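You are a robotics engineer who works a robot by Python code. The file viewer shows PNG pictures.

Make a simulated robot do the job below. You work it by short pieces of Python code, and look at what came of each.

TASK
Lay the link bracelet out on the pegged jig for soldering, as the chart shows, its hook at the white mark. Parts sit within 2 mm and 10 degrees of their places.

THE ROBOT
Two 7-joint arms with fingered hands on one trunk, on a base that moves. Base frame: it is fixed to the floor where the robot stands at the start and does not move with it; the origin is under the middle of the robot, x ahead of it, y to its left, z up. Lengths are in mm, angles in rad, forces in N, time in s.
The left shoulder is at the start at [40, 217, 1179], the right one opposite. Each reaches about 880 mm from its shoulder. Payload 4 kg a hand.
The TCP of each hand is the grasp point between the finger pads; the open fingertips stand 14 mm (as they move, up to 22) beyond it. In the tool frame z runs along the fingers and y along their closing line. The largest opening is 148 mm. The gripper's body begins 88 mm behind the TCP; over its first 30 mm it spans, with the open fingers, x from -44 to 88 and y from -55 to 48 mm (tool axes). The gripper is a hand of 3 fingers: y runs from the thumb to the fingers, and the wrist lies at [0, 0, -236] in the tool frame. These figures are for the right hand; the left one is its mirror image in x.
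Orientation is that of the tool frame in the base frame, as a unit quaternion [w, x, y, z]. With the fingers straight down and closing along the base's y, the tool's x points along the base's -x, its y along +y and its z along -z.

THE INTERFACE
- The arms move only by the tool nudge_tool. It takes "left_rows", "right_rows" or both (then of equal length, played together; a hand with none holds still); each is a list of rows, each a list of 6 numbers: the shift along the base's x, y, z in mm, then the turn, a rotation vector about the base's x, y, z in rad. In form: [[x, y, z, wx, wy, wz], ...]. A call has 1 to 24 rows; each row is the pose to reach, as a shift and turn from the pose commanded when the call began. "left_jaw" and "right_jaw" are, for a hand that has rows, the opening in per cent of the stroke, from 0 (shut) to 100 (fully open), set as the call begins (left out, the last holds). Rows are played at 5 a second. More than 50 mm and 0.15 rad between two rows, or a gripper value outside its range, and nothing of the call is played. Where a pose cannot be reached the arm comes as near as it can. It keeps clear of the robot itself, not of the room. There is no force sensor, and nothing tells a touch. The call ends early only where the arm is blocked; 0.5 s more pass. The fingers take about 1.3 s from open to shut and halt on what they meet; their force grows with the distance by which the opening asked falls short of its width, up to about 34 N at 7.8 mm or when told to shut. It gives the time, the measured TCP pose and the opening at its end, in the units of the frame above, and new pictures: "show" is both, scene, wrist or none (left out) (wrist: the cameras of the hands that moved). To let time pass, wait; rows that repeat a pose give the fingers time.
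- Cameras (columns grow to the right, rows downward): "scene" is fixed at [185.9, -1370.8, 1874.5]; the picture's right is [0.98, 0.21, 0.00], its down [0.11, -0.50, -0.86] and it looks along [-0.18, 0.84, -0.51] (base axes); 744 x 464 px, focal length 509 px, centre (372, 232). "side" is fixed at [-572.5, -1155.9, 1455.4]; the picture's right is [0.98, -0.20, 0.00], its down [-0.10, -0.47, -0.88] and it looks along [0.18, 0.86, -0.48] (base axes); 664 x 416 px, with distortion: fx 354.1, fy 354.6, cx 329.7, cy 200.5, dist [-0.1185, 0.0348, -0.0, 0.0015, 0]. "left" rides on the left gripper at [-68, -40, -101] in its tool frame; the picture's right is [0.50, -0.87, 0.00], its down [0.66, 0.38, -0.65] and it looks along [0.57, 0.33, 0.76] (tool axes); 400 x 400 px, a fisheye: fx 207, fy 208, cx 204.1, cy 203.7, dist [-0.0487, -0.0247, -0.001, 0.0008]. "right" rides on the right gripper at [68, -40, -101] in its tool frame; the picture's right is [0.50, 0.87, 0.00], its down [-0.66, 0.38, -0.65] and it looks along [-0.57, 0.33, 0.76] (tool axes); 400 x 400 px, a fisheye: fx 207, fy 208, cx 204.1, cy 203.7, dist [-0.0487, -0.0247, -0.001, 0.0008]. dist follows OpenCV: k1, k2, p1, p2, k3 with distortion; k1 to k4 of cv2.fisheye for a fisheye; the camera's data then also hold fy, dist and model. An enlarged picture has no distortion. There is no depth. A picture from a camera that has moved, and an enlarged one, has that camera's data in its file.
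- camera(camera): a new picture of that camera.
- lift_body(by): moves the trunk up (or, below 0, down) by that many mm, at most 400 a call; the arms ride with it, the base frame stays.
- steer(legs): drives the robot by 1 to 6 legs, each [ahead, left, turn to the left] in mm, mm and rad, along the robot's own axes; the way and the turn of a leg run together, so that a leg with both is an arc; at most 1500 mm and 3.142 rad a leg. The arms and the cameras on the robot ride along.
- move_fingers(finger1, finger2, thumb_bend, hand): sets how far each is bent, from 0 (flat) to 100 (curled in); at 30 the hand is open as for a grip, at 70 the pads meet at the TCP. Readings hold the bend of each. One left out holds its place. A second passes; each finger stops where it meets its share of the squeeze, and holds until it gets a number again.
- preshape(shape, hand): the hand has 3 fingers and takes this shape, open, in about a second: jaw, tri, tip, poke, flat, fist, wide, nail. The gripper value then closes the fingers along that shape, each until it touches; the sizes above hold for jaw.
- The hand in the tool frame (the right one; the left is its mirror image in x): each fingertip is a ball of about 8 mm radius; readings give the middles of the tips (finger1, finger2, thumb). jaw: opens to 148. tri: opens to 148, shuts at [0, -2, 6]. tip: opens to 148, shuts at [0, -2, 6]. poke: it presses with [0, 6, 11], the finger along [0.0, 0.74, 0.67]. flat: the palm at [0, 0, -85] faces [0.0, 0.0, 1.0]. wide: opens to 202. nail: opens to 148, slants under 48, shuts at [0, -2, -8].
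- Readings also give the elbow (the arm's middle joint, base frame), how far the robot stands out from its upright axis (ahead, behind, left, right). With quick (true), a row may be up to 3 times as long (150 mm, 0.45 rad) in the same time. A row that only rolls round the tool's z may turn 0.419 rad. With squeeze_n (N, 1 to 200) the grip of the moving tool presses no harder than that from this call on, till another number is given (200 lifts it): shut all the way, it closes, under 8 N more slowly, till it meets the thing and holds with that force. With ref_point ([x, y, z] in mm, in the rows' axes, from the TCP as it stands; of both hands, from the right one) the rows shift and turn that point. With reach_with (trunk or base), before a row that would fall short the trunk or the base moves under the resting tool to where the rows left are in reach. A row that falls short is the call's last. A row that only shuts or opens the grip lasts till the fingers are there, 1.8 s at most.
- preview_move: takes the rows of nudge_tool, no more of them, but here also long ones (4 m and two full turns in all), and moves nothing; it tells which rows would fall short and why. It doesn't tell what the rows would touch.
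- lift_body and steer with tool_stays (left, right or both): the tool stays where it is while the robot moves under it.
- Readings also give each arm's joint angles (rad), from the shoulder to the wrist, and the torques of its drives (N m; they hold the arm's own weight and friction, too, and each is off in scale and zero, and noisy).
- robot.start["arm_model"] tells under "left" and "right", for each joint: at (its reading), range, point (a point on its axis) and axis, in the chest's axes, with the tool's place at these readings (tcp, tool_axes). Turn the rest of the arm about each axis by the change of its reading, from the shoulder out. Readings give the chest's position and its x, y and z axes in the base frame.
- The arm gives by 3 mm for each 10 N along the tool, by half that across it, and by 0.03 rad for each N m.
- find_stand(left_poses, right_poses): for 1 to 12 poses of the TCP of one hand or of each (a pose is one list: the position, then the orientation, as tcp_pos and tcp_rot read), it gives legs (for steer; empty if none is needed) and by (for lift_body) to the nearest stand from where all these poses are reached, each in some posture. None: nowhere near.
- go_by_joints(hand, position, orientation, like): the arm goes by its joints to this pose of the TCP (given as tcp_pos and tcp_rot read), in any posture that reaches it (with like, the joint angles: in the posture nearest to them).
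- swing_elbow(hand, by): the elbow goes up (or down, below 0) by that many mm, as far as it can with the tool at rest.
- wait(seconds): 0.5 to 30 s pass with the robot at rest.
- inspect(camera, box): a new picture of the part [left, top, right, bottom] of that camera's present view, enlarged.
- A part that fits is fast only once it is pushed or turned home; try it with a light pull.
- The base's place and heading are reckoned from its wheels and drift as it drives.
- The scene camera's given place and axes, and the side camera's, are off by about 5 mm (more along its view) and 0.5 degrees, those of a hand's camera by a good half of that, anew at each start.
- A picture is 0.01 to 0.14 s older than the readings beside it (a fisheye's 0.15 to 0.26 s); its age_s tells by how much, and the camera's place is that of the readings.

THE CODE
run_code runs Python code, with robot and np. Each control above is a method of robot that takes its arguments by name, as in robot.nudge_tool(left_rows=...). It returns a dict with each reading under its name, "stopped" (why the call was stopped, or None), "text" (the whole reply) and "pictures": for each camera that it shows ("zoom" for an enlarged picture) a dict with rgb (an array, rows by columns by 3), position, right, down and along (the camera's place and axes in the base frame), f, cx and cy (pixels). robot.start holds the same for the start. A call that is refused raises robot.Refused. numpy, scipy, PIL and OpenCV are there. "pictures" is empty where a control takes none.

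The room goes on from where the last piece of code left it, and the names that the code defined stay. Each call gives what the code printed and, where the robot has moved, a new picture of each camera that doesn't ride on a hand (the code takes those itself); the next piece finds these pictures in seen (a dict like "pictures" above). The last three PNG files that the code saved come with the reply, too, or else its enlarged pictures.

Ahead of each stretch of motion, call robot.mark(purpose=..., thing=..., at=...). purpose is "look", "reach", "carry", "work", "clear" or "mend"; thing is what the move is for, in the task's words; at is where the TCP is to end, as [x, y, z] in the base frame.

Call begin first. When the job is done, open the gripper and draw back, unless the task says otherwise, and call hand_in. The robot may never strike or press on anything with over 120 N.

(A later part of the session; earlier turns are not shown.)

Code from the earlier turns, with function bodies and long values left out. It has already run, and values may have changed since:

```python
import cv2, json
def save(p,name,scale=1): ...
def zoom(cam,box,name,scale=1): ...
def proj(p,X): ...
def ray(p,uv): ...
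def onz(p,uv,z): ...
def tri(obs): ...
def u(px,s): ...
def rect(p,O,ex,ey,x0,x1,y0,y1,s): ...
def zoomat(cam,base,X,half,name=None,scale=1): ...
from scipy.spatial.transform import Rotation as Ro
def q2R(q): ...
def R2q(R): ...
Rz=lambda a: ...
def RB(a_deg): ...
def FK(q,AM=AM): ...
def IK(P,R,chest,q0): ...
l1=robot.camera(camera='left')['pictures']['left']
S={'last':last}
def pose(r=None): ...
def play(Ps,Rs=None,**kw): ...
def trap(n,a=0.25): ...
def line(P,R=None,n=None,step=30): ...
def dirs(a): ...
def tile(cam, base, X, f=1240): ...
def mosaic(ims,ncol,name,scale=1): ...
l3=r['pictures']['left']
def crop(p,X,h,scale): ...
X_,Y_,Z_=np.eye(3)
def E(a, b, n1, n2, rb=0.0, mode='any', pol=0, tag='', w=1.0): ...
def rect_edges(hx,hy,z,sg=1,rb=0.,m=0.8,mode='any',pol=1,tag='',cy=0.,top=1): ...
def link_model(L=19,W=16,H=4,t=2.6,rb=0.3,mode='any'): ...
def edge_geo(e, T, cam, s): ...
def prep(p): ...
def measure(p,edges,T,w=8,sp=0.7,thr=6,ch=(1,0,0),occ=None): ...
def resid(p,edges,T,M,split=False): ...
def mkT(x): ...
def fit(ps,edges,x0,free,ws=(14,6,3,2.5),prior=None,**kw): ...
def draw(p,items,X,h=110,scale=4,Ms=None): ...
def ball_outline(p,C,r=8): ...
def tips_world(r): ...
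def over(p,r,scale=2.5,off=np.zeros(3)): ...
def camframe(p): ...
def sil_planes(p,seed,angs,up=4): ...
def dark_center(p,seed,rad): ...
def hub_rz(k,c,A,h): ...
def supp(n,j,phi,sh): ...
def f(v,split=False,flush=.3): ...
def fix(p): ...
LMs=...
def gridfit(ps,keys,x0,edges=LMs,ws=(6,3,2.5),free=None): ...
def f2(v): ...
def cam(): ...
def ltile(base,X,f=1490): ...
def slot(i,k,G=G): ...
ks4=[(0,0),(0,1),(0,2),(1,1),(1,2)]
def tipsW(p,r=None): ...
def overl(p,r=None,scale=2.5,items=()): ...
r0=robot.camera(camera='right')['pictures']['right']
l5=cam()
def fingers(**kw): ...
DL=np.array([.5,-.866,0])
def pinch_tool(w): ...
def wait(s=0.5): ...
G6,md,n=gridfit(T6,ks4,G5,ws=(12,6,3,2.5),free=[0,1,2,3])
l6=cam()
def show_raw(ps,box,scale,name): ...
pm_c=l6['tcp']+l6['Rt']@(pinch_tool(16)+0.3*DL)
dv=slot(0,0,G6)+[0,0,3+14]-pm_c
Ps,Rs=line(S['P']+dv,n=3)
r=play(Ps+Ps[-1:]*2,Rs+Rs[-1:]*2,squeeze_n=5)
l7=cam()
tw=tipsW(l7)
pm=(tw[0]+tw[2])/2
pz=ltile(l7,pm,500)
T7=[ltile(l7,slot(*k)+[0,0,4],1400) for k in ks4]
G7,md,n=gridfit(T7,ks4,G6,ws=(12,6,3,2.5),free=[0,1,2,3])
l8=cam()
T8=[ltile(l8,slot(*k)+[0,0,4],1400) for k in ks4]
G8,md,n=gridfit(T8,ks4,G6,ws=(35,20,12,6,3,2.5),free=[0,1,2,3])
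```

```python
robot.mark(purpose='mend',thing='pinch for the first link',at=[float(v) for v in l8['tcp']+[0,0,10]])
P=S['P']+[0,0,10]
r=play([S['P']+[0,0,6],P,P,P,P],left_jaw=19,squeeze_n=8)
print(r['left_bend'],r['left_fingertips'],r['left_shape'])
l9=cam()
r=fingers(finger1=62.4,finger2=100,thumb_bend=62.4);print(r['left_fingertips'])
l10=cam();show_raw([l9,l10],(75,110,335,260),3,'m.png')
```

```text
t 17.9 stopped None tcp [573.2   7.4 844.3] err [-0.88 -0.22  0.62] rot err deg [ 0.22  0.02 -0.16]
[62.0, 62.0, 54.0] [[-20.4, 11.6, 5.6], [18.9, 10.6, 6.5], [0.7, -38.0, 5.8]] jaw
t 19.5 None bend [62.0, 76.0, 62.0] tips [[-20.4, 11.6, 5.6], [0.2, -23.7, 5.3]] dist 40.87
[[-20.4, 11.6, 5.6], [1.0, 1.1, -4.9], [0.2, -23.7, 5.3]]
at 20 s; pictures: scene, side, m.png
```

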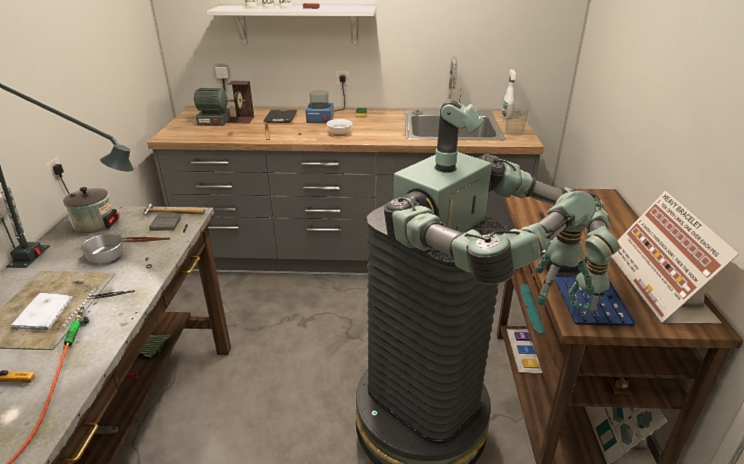

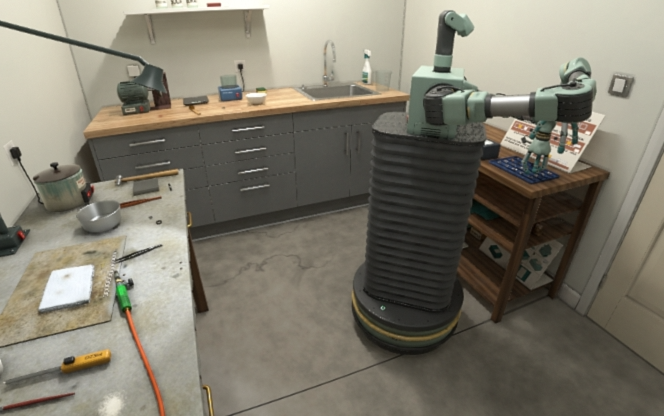

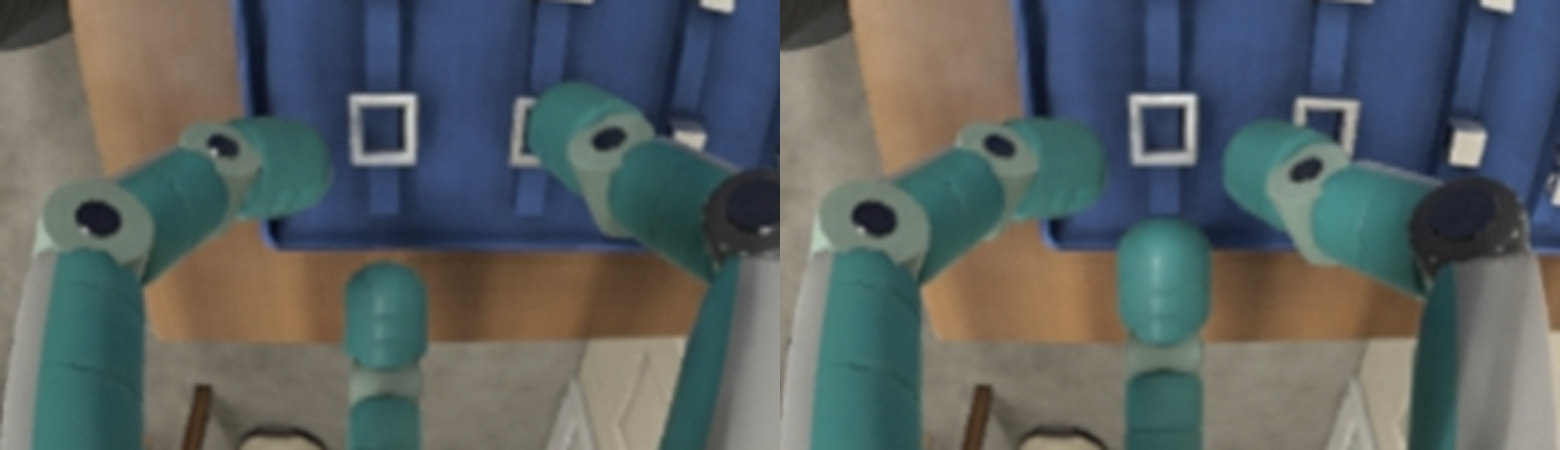

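```python
robot.mark(purpose='reach',thing='first link on the tray',at=[float(v) for v in l8['tcp']-[0,0,14.5]])
P=S['P']-[0,0,12]
Ps,Rs=line(P,n=7)
r=play(Ps+Ps[-1:]*2,Rs+Rs[-1:]*2)
print(r['left_bend'],r['left_fingertips'],r['left_shape'])
l11=cam();tw=tipsW(l11);pm=(tw[0]+tw[2])/2
pz=ltile(l11,pm,500);save({'rgb':overl(pz,scale=2)},'m.png')
```

```text
t 21.9 stopped None tcp [573.4   7.2 832.6] err [-0.68 -0.42  0.92] rot err deg [ 0.22  0.02 -0.16]
[62.0, 94.0, 63.0] [[-20.4, 11.6, 5.6], [-19.8, -10.6, -32.9], [-1.0, -19.8, 2.5]] fingers
at 22 s; pictures: scene, side, m.png
```

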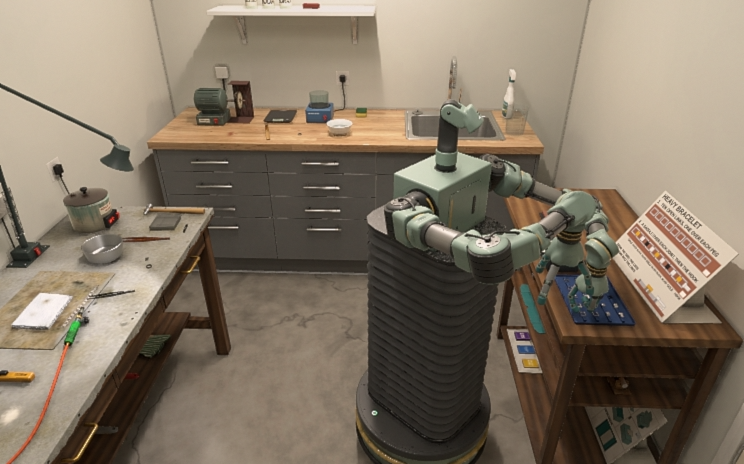

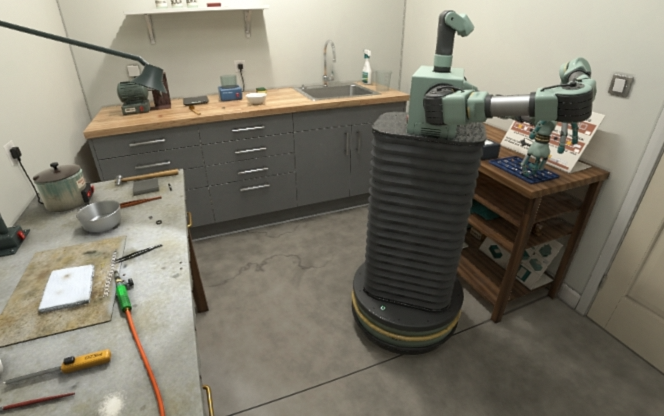

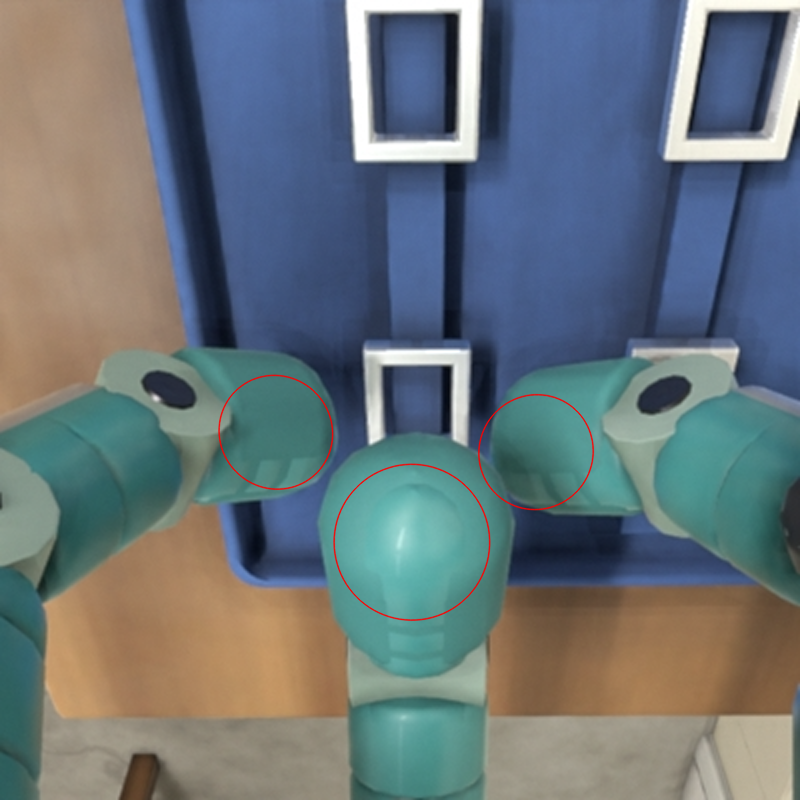

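```python
fingers(finger1=62.4,finger2=76,thumb_bend=62.4)
def RT(yaw,tilt):  # lean the wrist toward the camera side
    return Ro.from_rotvec(-np.radians(tilt)*dirs(yaw)[0]).as_matrix()@RB(yaw)
YAW=10.0;ex_t,d_t=dirs(YAW)
S['Roff']=np.eye(3)
def go_pinch(dv,R=None,w=16,n=None,hold=3,**kw):
    # shift the pinch point by dv and turn about it
    R=S['R'] if R is None else R;pt=pinch_tool(w)
    P=S['P']+S['R']@pt+np.array(dv,float)-R@pt
    Ps,Rs=line(P,R,n);return play(Ps+Ps[-1:]*hold,Rs+Rs[-1:]*hold,**kw)
print(np.degrees(Ro.from_matrix(l11['Rt']@S['R'].T).as_rotvec()),np.degrees(Ro.from_matrix(S['R']@RB(YAW).T).as_rotvec()),RT(YAW,10)[:,2])
r=go_pinch([0,0,0],RT(YAW,10),n=4)
print(r['left_bend'],r['left_fingertips'],r['left_shape'])
l12=cam();tw=tipsW(l12);pm=(tw[0]+tw[2])/2
pz=ltile(l12,pm,500);save({'rgb':overl(pz,scale=2)},'m.png')
T8=[ltile(l12,slot(*k)+[0,0,4],1400) for k in ks4]
G12,md,n=gridfit(T8,ks4,G6,ws=(35,20,12,6,3,2.5),free=[0,1,2,3]);print(G12,md,n)
print('tips rel link',(tw-slot(0,0,G12))@np.array([ex_t,d_t,Z_]).T)
```

```text
t 23.3 None bend [62.0, 85.0, 63.0] tips [[-20.4, 11.6, 5.6], [0.1, -15.7, -1.9]] dist 34.95
[-0.05  0.05 -0.09] [-0.01 -0.37  0.  ] [ 0.03 -0.17 -0.98]
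t 25.3 stopped None tcp [571.7   7.9 833.9] err [-2.21 -0.92  0.72] rot err deg [ 0.25  0.13 -0.1 ]
[62.0, 81.0, 63.0] [[-20.4, 11.6, 5.6], [-7.0, -3.9, -9.2], [0.3, -14.1, -2.3]] fingers
[570.34  16.36 811.79  10.02   0.     0.    40.    45.  ] 0.2989917506552794 470
tips rel link [[-20.96   2.74  15.17]
 [ -0.49   0.64  30.53]
 [ 11.62  -1.25  23.97]]
at 25 s; pictures: scene, side, m.png
```

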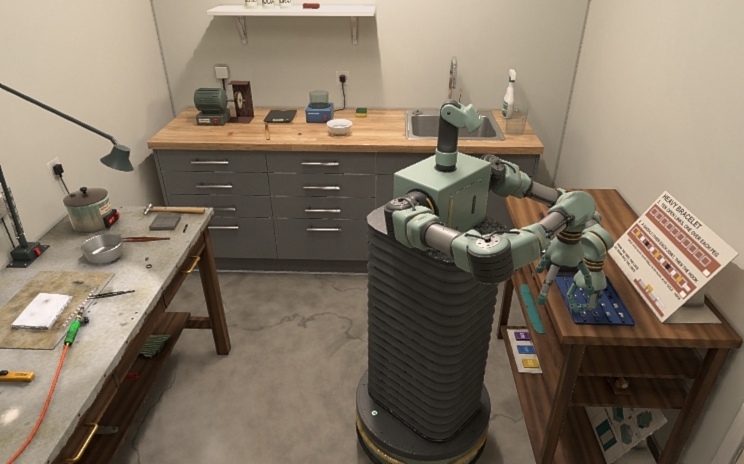

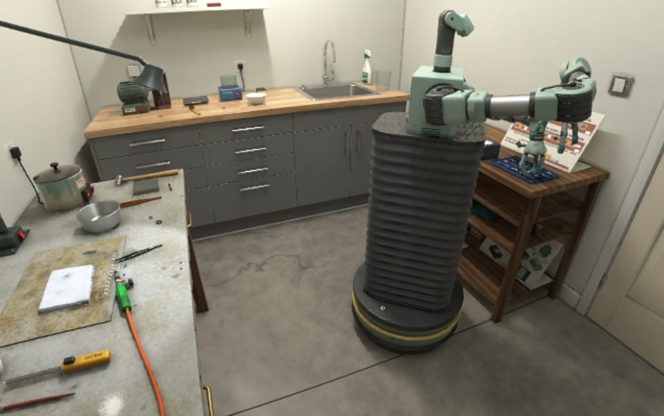

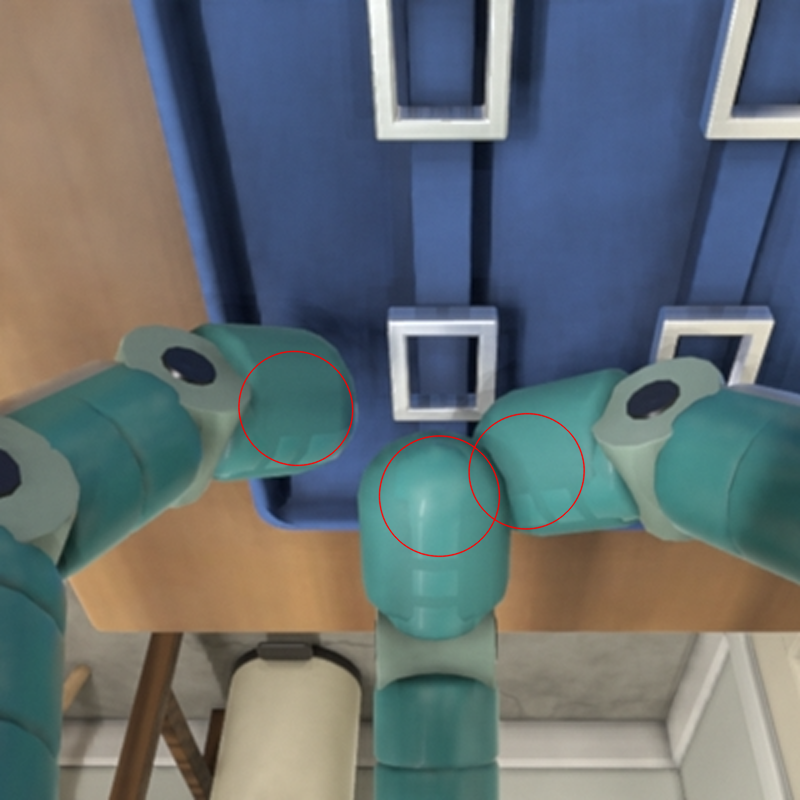

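```python
robot.mark(purpose='mend',thing='pinch for the first link',at=[float(v) for v in l12['tcp']+[0,0,10]])
P=S['P']+[0,0,10]
r=play([S['P']+[0,0,6],P,P,P,P],left_jaw=70,squeeze_n=200)
print(r['left_bend'],r['left_fingertips'],r['left_shape'])
r=fingers(finger1=62.4,thumb_bend=62.4);print(r['left_fingertips'])
l13=cam();tw=tipsW(l13);pm=(tw[0]+tw[2])/2
pz=ltile(l13,pm,500);save({'rgb':overl(pz,scale=2)},'m.png')
T8=[ltile(l13,slot(*k)+[0,0,4],1400) for k in ks4]
G13,md,n=gridfit(T8,ks4,G6,ws=(35,20,12,6,3,2.5),free=[0,1,2,3]);print(G13,md,n)
print('tips rel link',(tw-slot(0,0,G13))@np.array([ex_t,d_t,Z_]).T)
```

```text
t 26.4 stopped None tcp [572.3   6.4 844.1] err [-1.61 -2.42  0.92] rot err deg [ 0.09  0.07 -0.15]
[42.0, 42.0, 43.0] [[-51.1, 29.3, 5.9], [51.1, 29.2, 6.2], [-0.1, -59.6, 6.1]] jaw
t 27.4 None bend [61.0, 42.0, 62.0] tips [[-21.3, 11.8, 5.1], [-0.2, -23.1, 6.0]] dist 40.79
[[-21.3, 11.8, 5.1], [51.1, 29.2, 6.2], [-0.2, -23.1, 6.0]]
[570.18  16.05 810.72  10.03   0.     0.    40.    45.  ] 0.32359362946184184 479
tips rel link [[-21.     3.06  26.06]
 [  0.34 -68.33  37.3 ]
 [ 19.75   1.74  25.4 ]]
at 27 s; pictures: scene, side, m.png
```

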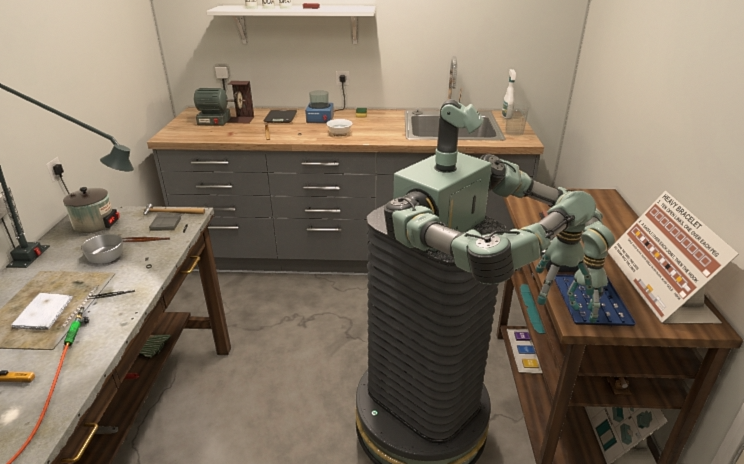

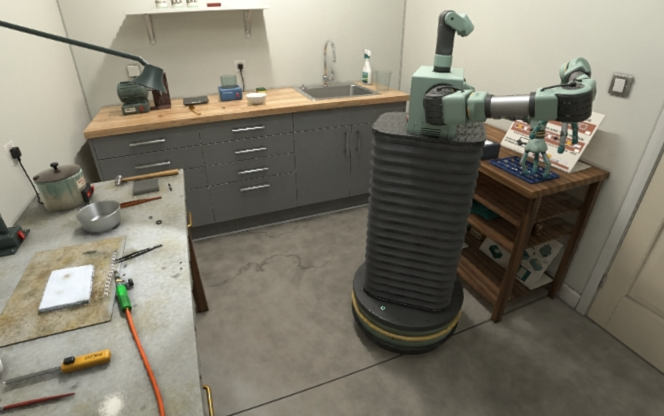

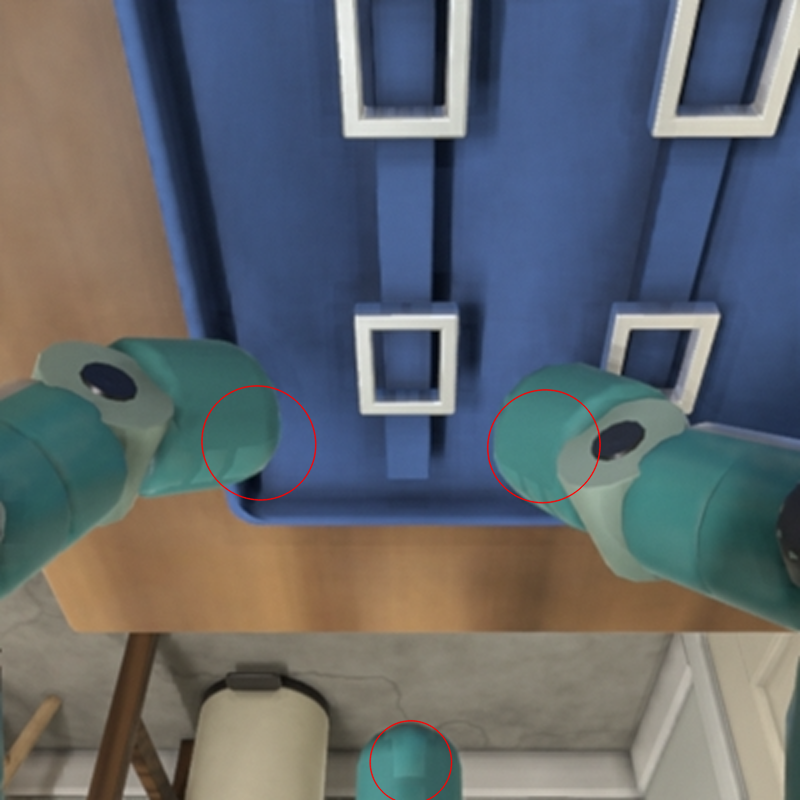

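```python
robot.mark(purpose='reach',thing='first link on the tray',at=[float(v) for v in l13['tcp']-[0,0,23]])
r=go_pinch(0.6*ex_t-0.2*d_t+[0,0,-14],n=3,squeeze_n=4)
print(r['left_bend'],r['left_fingertips'],r['left_shape'])
def look_tray(keys,G0,free=[0,1,2,3]):
    l=cam();T=[ltile(l,slot(*k,G0)+[0,0,4],1400) for k in keys]
    Gn,md,n=gridfit(T,keys,G0,ws=(35,20,12,6,3,2.5),free=free);print('tray',Gn[:6],round(md,2),n);return l,Gn
l14,G14=look_tray(ks4,G6);tw=tipsW(l14);pm=(tw[0]+tw[2])/2
pz=ltile(l14,pm,640);save({'rgb':overl(pz,scale=2)},'m.png')
B_t=np.array([ex_t,d_t,Z_])
print('tips rel link',(tw-slot(0,0,G14))@B_t.T,'moved',(l14['tcp']-l13['tcp']-(G14-G13)[:3])@B_t.T)
rz=tile('right',r0,slot(0,0)+[0,0,8],1490);save(rz,'rz.png',2)
```

```text
t 28.6 stopped None tcp [572.9   9.7 830.6] err [-1.64  0.97  1.42] rot err deg [ 0.25  0.13 -0.1 ]
[62.0, 42.0, 62.0] [[-20.5, 10.7, 5.7], [51.1, 29.2, 6.2], [-0.2, -23.1, 6.0]] fingers
tray [570.61  16.74 811.58   9.94   0.     0.  ] 0.58 441
tips rel link [[-19.49   3.45  12.08]
 [  0.49 -67.68  23.96]
 [ 19.91   2.38  12.02]] moved [  0.16   0.64 -13.39]
at 29 s; pictures: scene, side, m.png, rz.png
```

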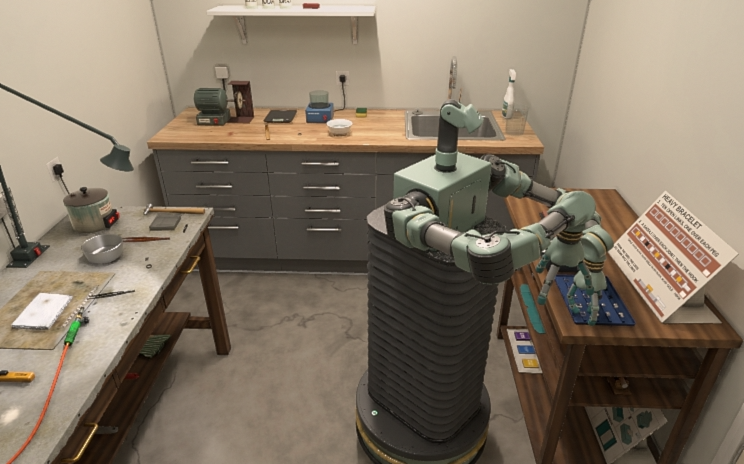

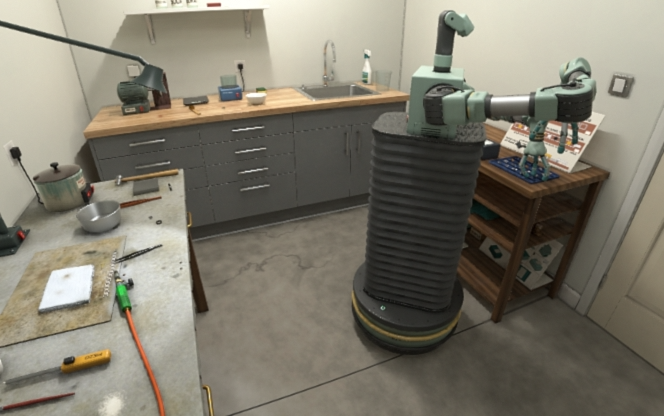

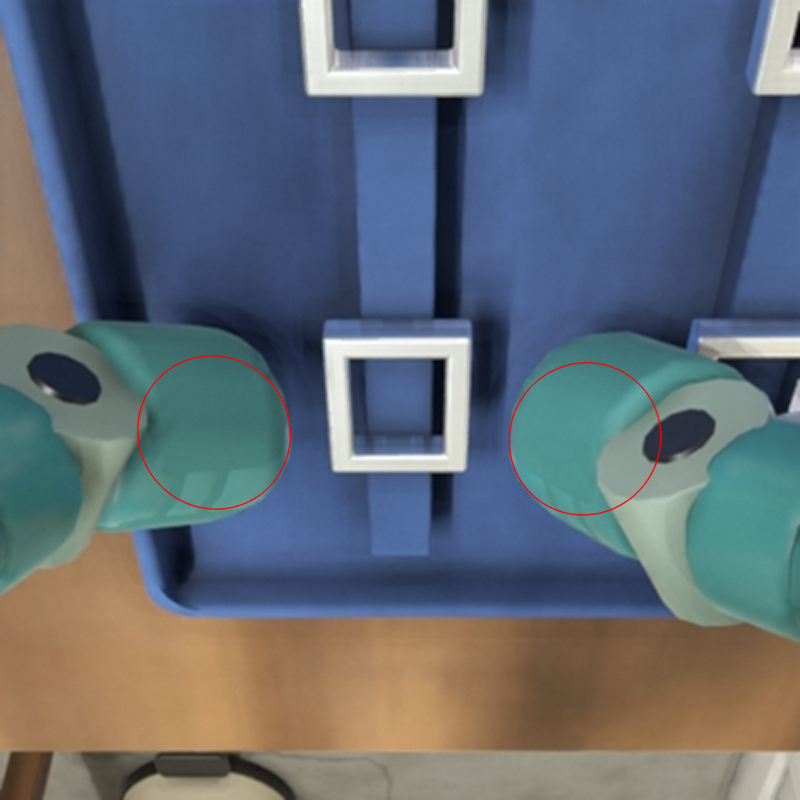

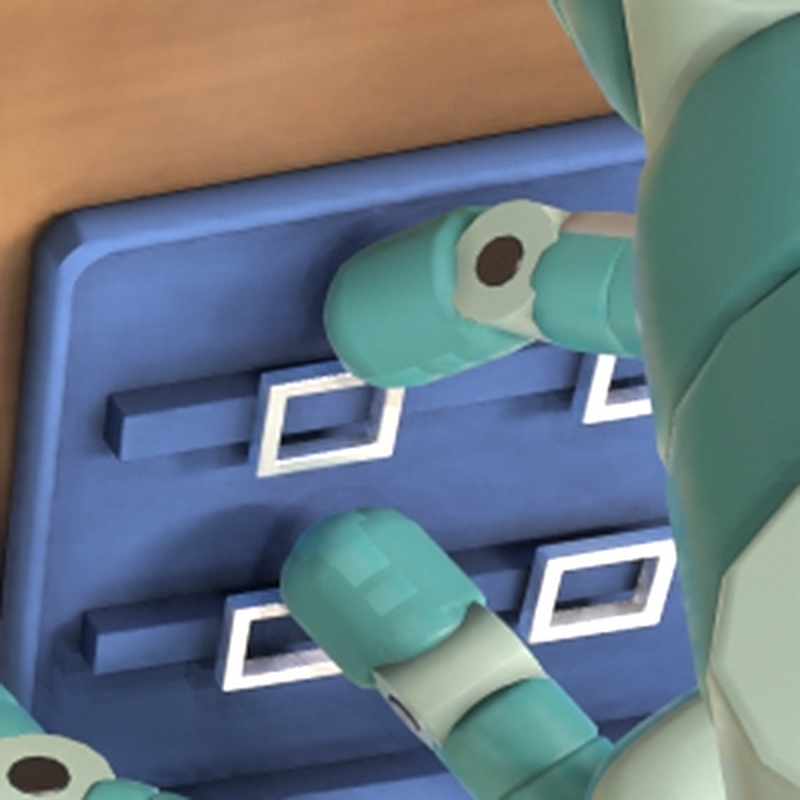

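```python
X=onz(rz,u((330,422),2),816)[0]
xr,inf=fit(rz,LMs,[X[0],X[1],812,10],[0,1],ws=(8,4,2.5));print(xr,inf['n'],inf['med'])
rel=tw-slot(0,0,G14)
im=cv2.resize(np.asarray(rz['rgb']),None,fx=3,fy=3,interpolation=cv2.INTER_CUBIC)
for C in rel+xr[:3]:
    uv=(ball_outline(rz,C)+.5)*3-.5;cv2.polylines(im,[(uv*16).astype(np.int32)],True,(255,0,0),1,cv2.LINE_AA,4)
for e in LMs:
    Q=edge_geo(e,mkT(xr),rz['position'],[0,1])[0];uv=((proj(rz,Q)+.5)*3-.5)*16;cv2.line(im,tuple(int(v) for v in uv[0]),tuple(int(v) for v in uv[1]),(255,0,0),1,cv2.LINE_AA,4)
save({'rgb':im[250:1050,250:1000]},'m.png')
C=xr[:3];print('px per mm along ex,d,z',[(proj(rz,C+v)-proj(rz,C))[0]*3 for v in B_t])
T14=[ltile(l14,slot(*k,G14)+[0,0,4],1400) for k in ks4]
for fr in ([0,1,2,3],[0,1,2,3,4],[0,1,2,3,4,5]):
    Gx,md,n=gridfit(T14,ks4,G14,ws=(8,4,2.5),free=fr);print(Gx,md,n,((tw[0]+tw[2])/2-slot(0,0,Gx))@B_t.T)
```

```text
[571.3   13.47 812.    10.     0.     0.  ] 105 0.08388357405797174
px per mm along ex,d,z [array([-1.48,  8.72]), array([10.83, -1.81]), array([4.26, 5.44])]
[570.64  16.73 811.66  10.08   0.     0.    40.    45.  ] 0.3001828879919338 475 [ 0.19  2.93 11.97]
[570.64  16.73 811.62  10.08   0.04   0.    40.    45.  ] 0.3152905293196466 474 [ 0.18  2.93 12.01]
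[570.66  16.72 811.57  10.09   0.02  -0.16  40.    45.  ] 0.2520672644619709 474 [ 0.17  2.95 12.06]
at 29 s; pictures: m.png
```

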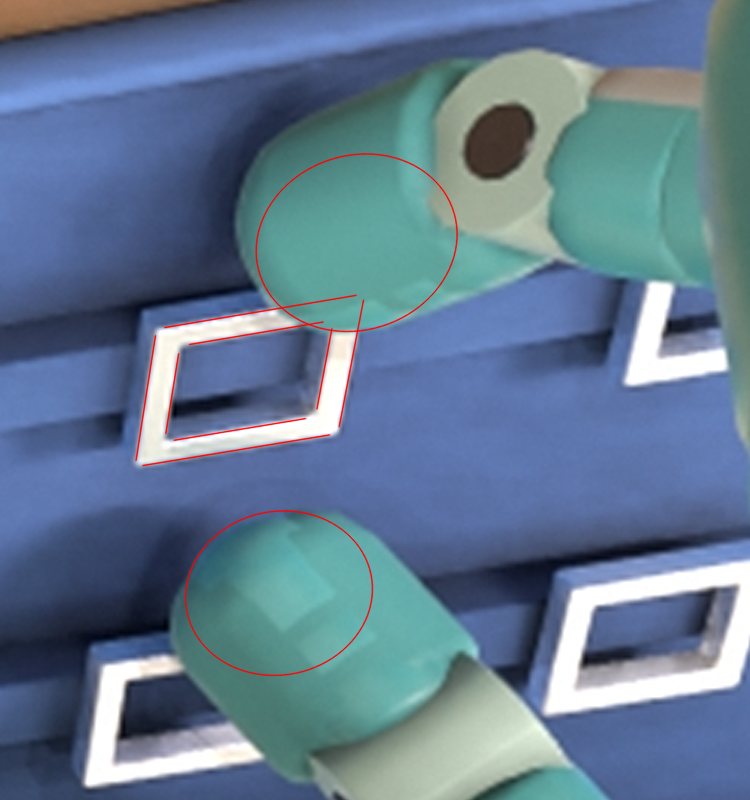

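```python
r=go_pinch(np.array([-0.2,-0.7,-9.4])@B_t,n=3,hold=2)
l15,G15=look_tray([(0,0),(0,1),(0,2),(1,1)],G14);tw=tipsW(l15)
print('tips rel link',(tw-slot(0,0,G15))@B_t.T,'moved',(l15['tcp']-l14['tcp']-(G15-G14)[:3])@B_t.T)
rel=(tw[0]+tw[2])/2-slot(0,0,G15)
pa=ltile(l15,slot(0,0,G15)+[0,0,3],900)
if abs(rel@ex_t)<1.2 and 1.2<rel[2]<4:
    fingers(finger1=67,thumb_bend=67)
    l16=cam();pb=ltile(l16,slot(0,0,G15)+[0,0,3],900)
    mosaic([pa,overl(pb,scale=1)],2,'m.png',2)
```

```text
t 30.2 stopped None tcp [574.1   8.3 821.7] err [-0.36  0.3   1.92] rot err deg [ 0.35  0.08 -0.1 ]
tray [570.06  18.13 811.58   9.93   0.     0.  ] 0.6 365
tips rel link [[-18.6    1.27   2.82]
 [  1.2  -68.03  14.4 ]
 [ 19.88   1.48   3.24]] moved [ 0.73 -0.34 -9.5 ]
t 31.6 None bend [64.0, 42.0, 67.0] tips [[-16.5, 10.7, 6.1], [0.3, -13.7, 6.0]] dist 29.62
at 32 s; pictures: scene, side, m.png
```

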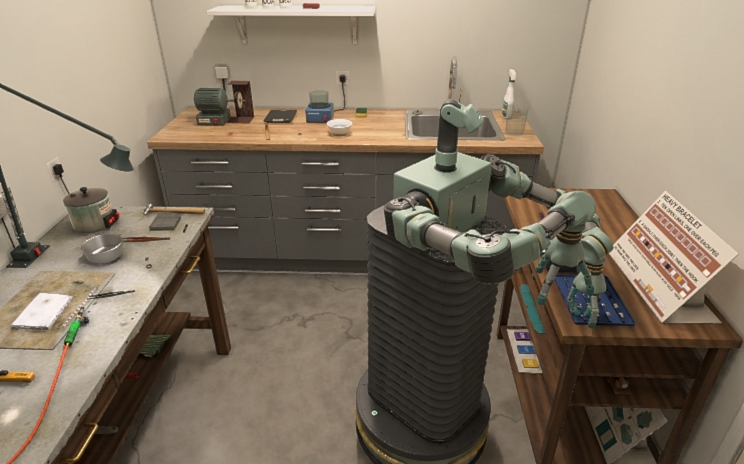

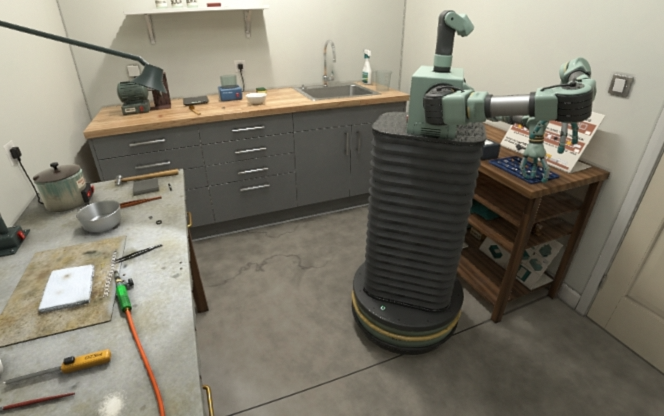

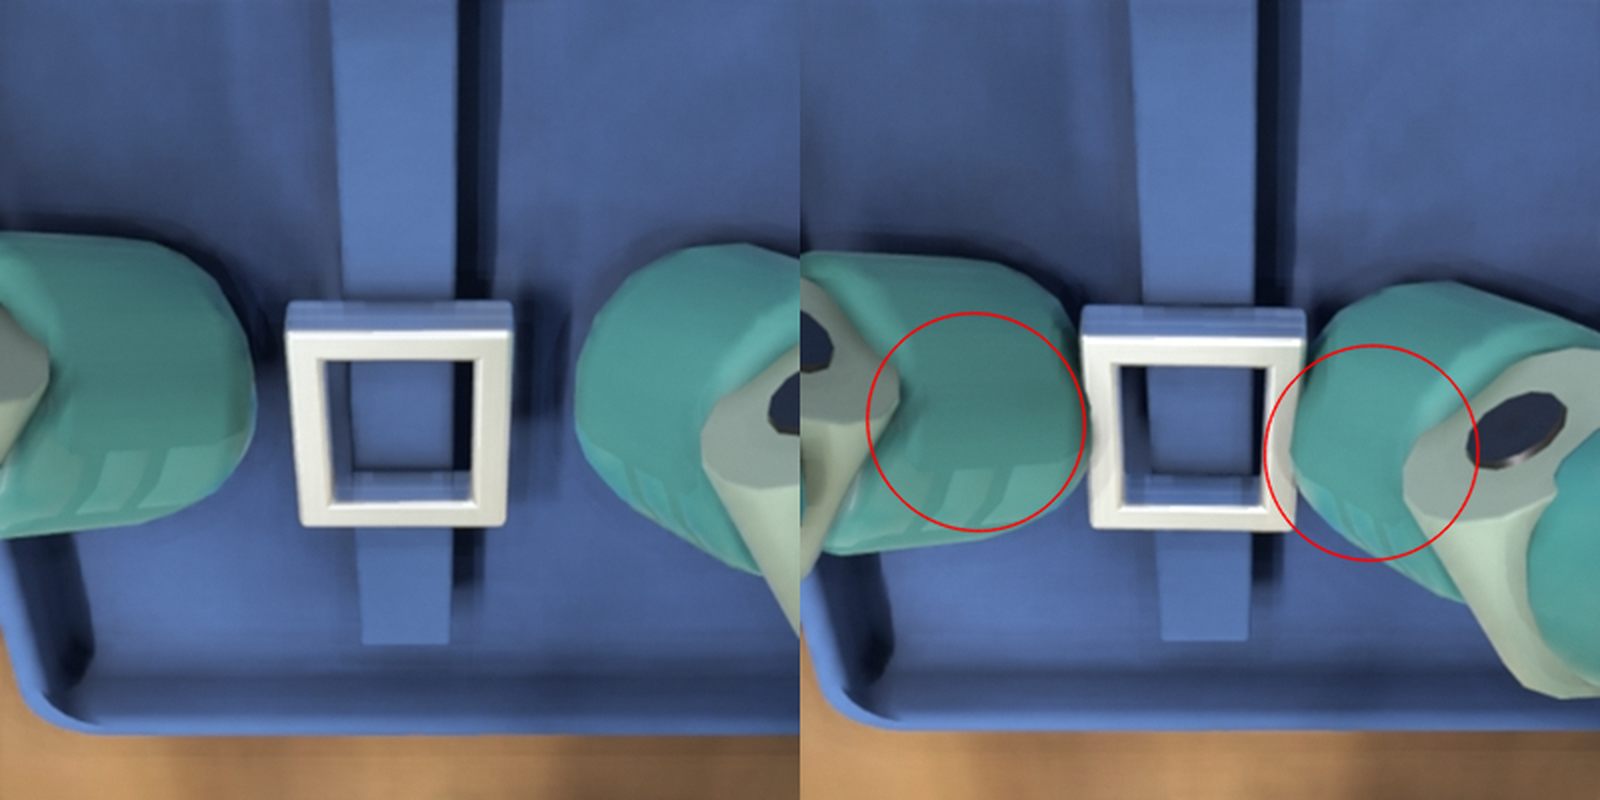

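```python
l16=cam();pb=ltile(l16,slot(0,0,G15)+[0,0,3],1490)
T=[ltile(l16,slot(*k,G15)+[0,0,4],1400) for k in [(0,1),(0,2),(1,1),(1,2)]]
G16,md,n=gridfit(T,[(0,1),(0,2),(1,1),(1,2)],G15,ws=(20,10,5,3,2.5),free=[0,1,2,3]);print(G16,md,n)
x,inf=fit(pb,LMs,[*slot(0,0,G16),10],[0,1,3],ws=(20,10,5,2.5));print((x[:3]-slot(0,0,G16))@B_t.T,x[3:],inf['n'],inf['med'])
def to_tool(p,x): R,t=mkT(x);return (p['Rt'].T@R,p['Rt'].T@(t-p['tcp']))
def to_world(p,H):
    R=p['Rt']@H[0];return np.r_[p['tcp']+p['Rt']@H[1],Ro.from_matrix(R).as_euler('ZXY',degrees=True)]
H0=to_tool(pb,x)
robot.mark(purpose='carry',thing='first link to the far peg',at=[520,665,834])
r=play([S['P']+[0,0,z] for z in (3,9,17,23,25,25)])
print(r['left_bend'],r['left_fingertips'])
l17=cam();x0=to_world(l17,H0);pc=ltile(l17,x0[:3]+[0,0,3],1490)
x1,inf=fit(pc,LMs,x0,[0,1,3],ws=(20,10,5,2.5));print((x1[:3]-x0[:3])@B_t.T,x1[3:],inf['n'],inf['med'])
x2,inf=fit(pc,LMs,x1,[0,1,2,3,4,5],ws=(5,2.5));print((x2[:3]-x0[:3])@B_t.T,x2[3:],inf['n'],inf['med'])
mosaic([overl(pb,scale=2,items=[(LMs,mkT(x),(255,0,0))]),overl(pc,scale=2,items=[(LMs,mkT(x1),(255,0,0))])],2,'m.png')
rz=tile('right',r0,slot(0,0)+[0,0,20],1490);save(rz,'rz.png',2)
```

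```text
[569.98  18.03 811.65  10.05   0.     0.    40.    45.  ] 0.2895494535533475 341
[-0.54 -0.67  0.  ] [8.75 0.   0.  ] 79 0.594454801697245
t 33.0 stopped None tcp [572.7   8.5 844.8] err [-1.76  0.5   0.02] rot err deg [ 0.09  0.07 -0.15]
[63.0, 42.0, 67.0] [[-19.3, 7.9, 8.3], [51.1, 29.2, 6.2], [0.3, -13.7, 6.0]]
[-0.48  1.97  0.  ] [-1.77 -0.01 -0.1 ] 74 0.9319923665531165
[-0.11 -1.41 -3.72] [-0.32  0.1  -8.22] 81 0.2294121962365297
at 33 s; pictures: scene, side, m.png, rz.png
```

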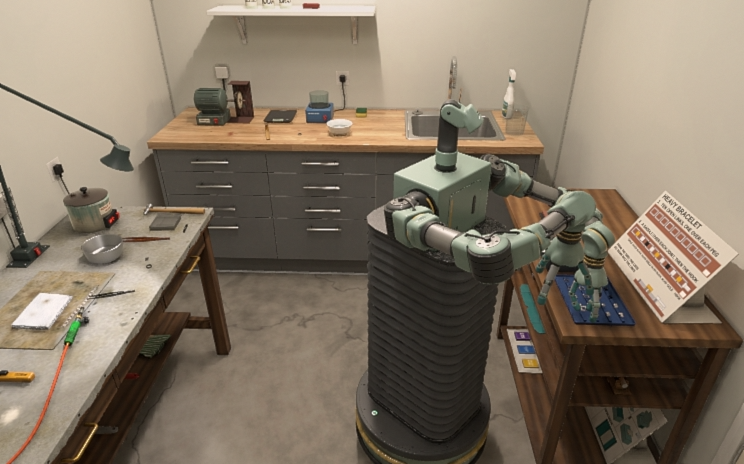

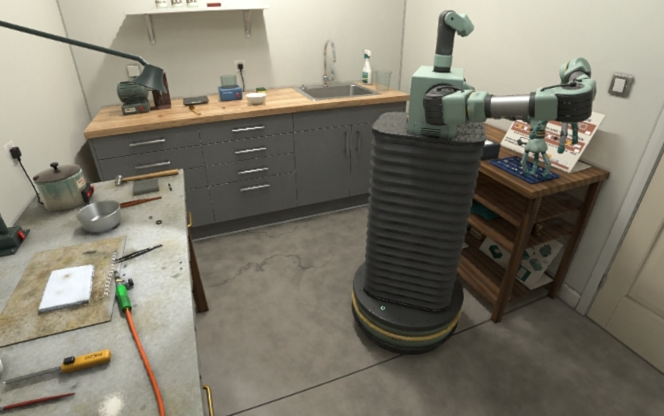

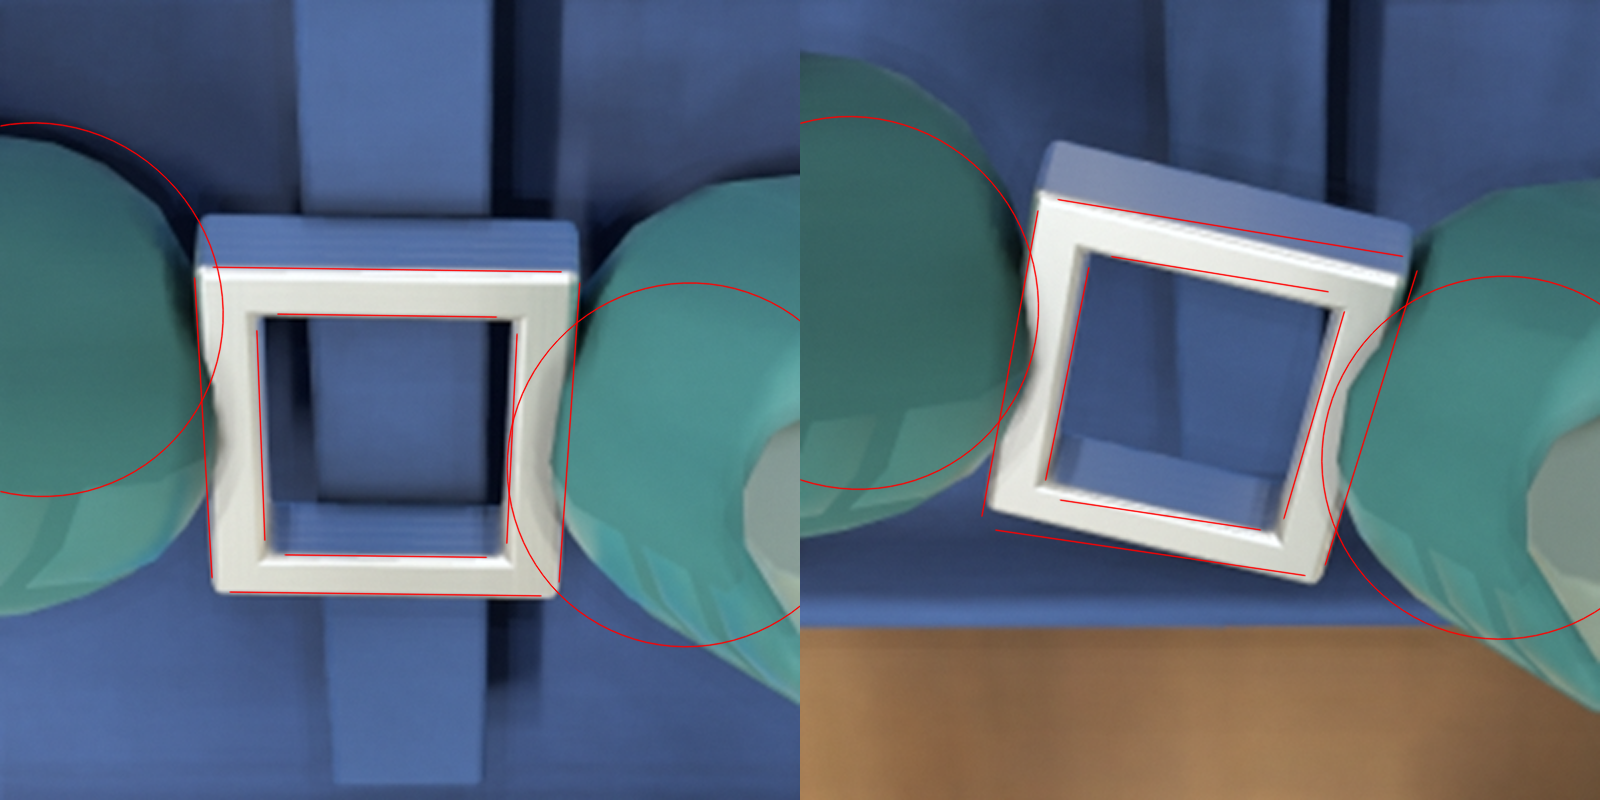

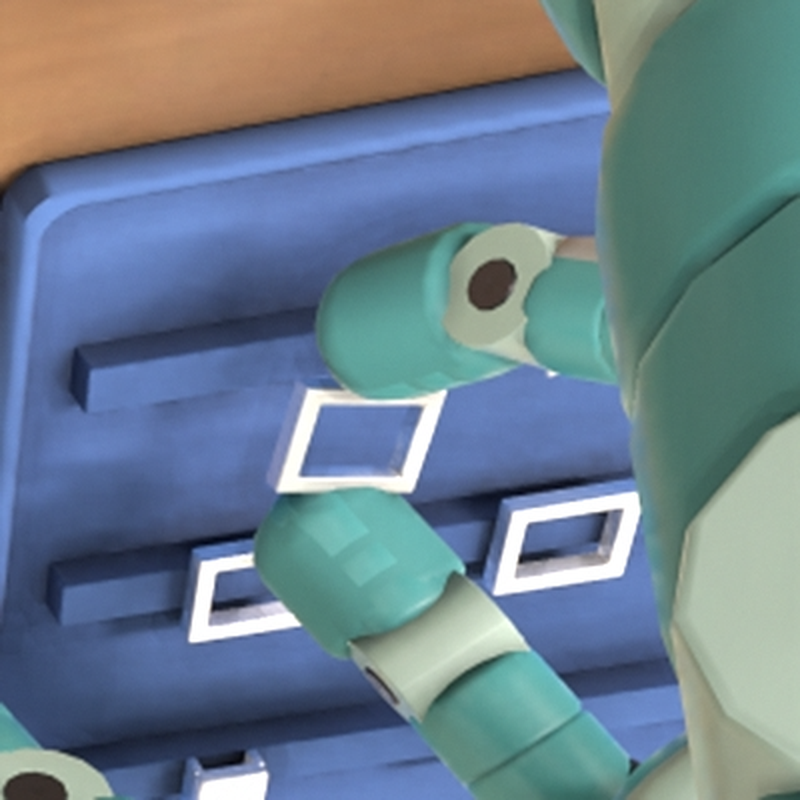

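```python
wait(1.5)
l18=cam();H1=to_tool(pc,x2);x0=to_world(l18,H1);pd=ltile(l18,x0[:3]+[0,0,3],1490)
x3,inf=fit(pd,LMs,x0,[0,1,2,3,4,5],ws=(20,10,5,2.5));print((x3[:3]-x0[:3])@B_t.T,x3[3:],inf['n'],inf['med'])
tw=tipsW(l18);R3,t3=mkT(x3);print('tips in link frame',(tw-t3)@R3)
pe=ltile(l18,x0[:3]+[0,0,3],500)
mosaic([overl(pd,scale=2,items=[(LMs,mkT(x3),(255,0,0))]),overl(pe,scale=2)],2,'m.png')
show_raw([l14,l16,l17,l18],(65,110,345,330),1.7,'m2.png')
```

```text
t 34.5 bend [63.0, 42.0, 67.0] tips [[-19.3, 7.9, 8.3], [0.3, -13.7, 6.0]] dist 29.26 [572.8, 8.6, 844.7]
[0.04 0.07 0.05] [-0.28  0.14 -8.07] 81 0.22119973837284704
tips in link frame [[-15.11   2.33   5.53]
 [ 16.05 -64.5   15.86]
 [ 14.18   1.52   4.89]]
at 34 s; pictures: scene, side, m.png, m2.png
```

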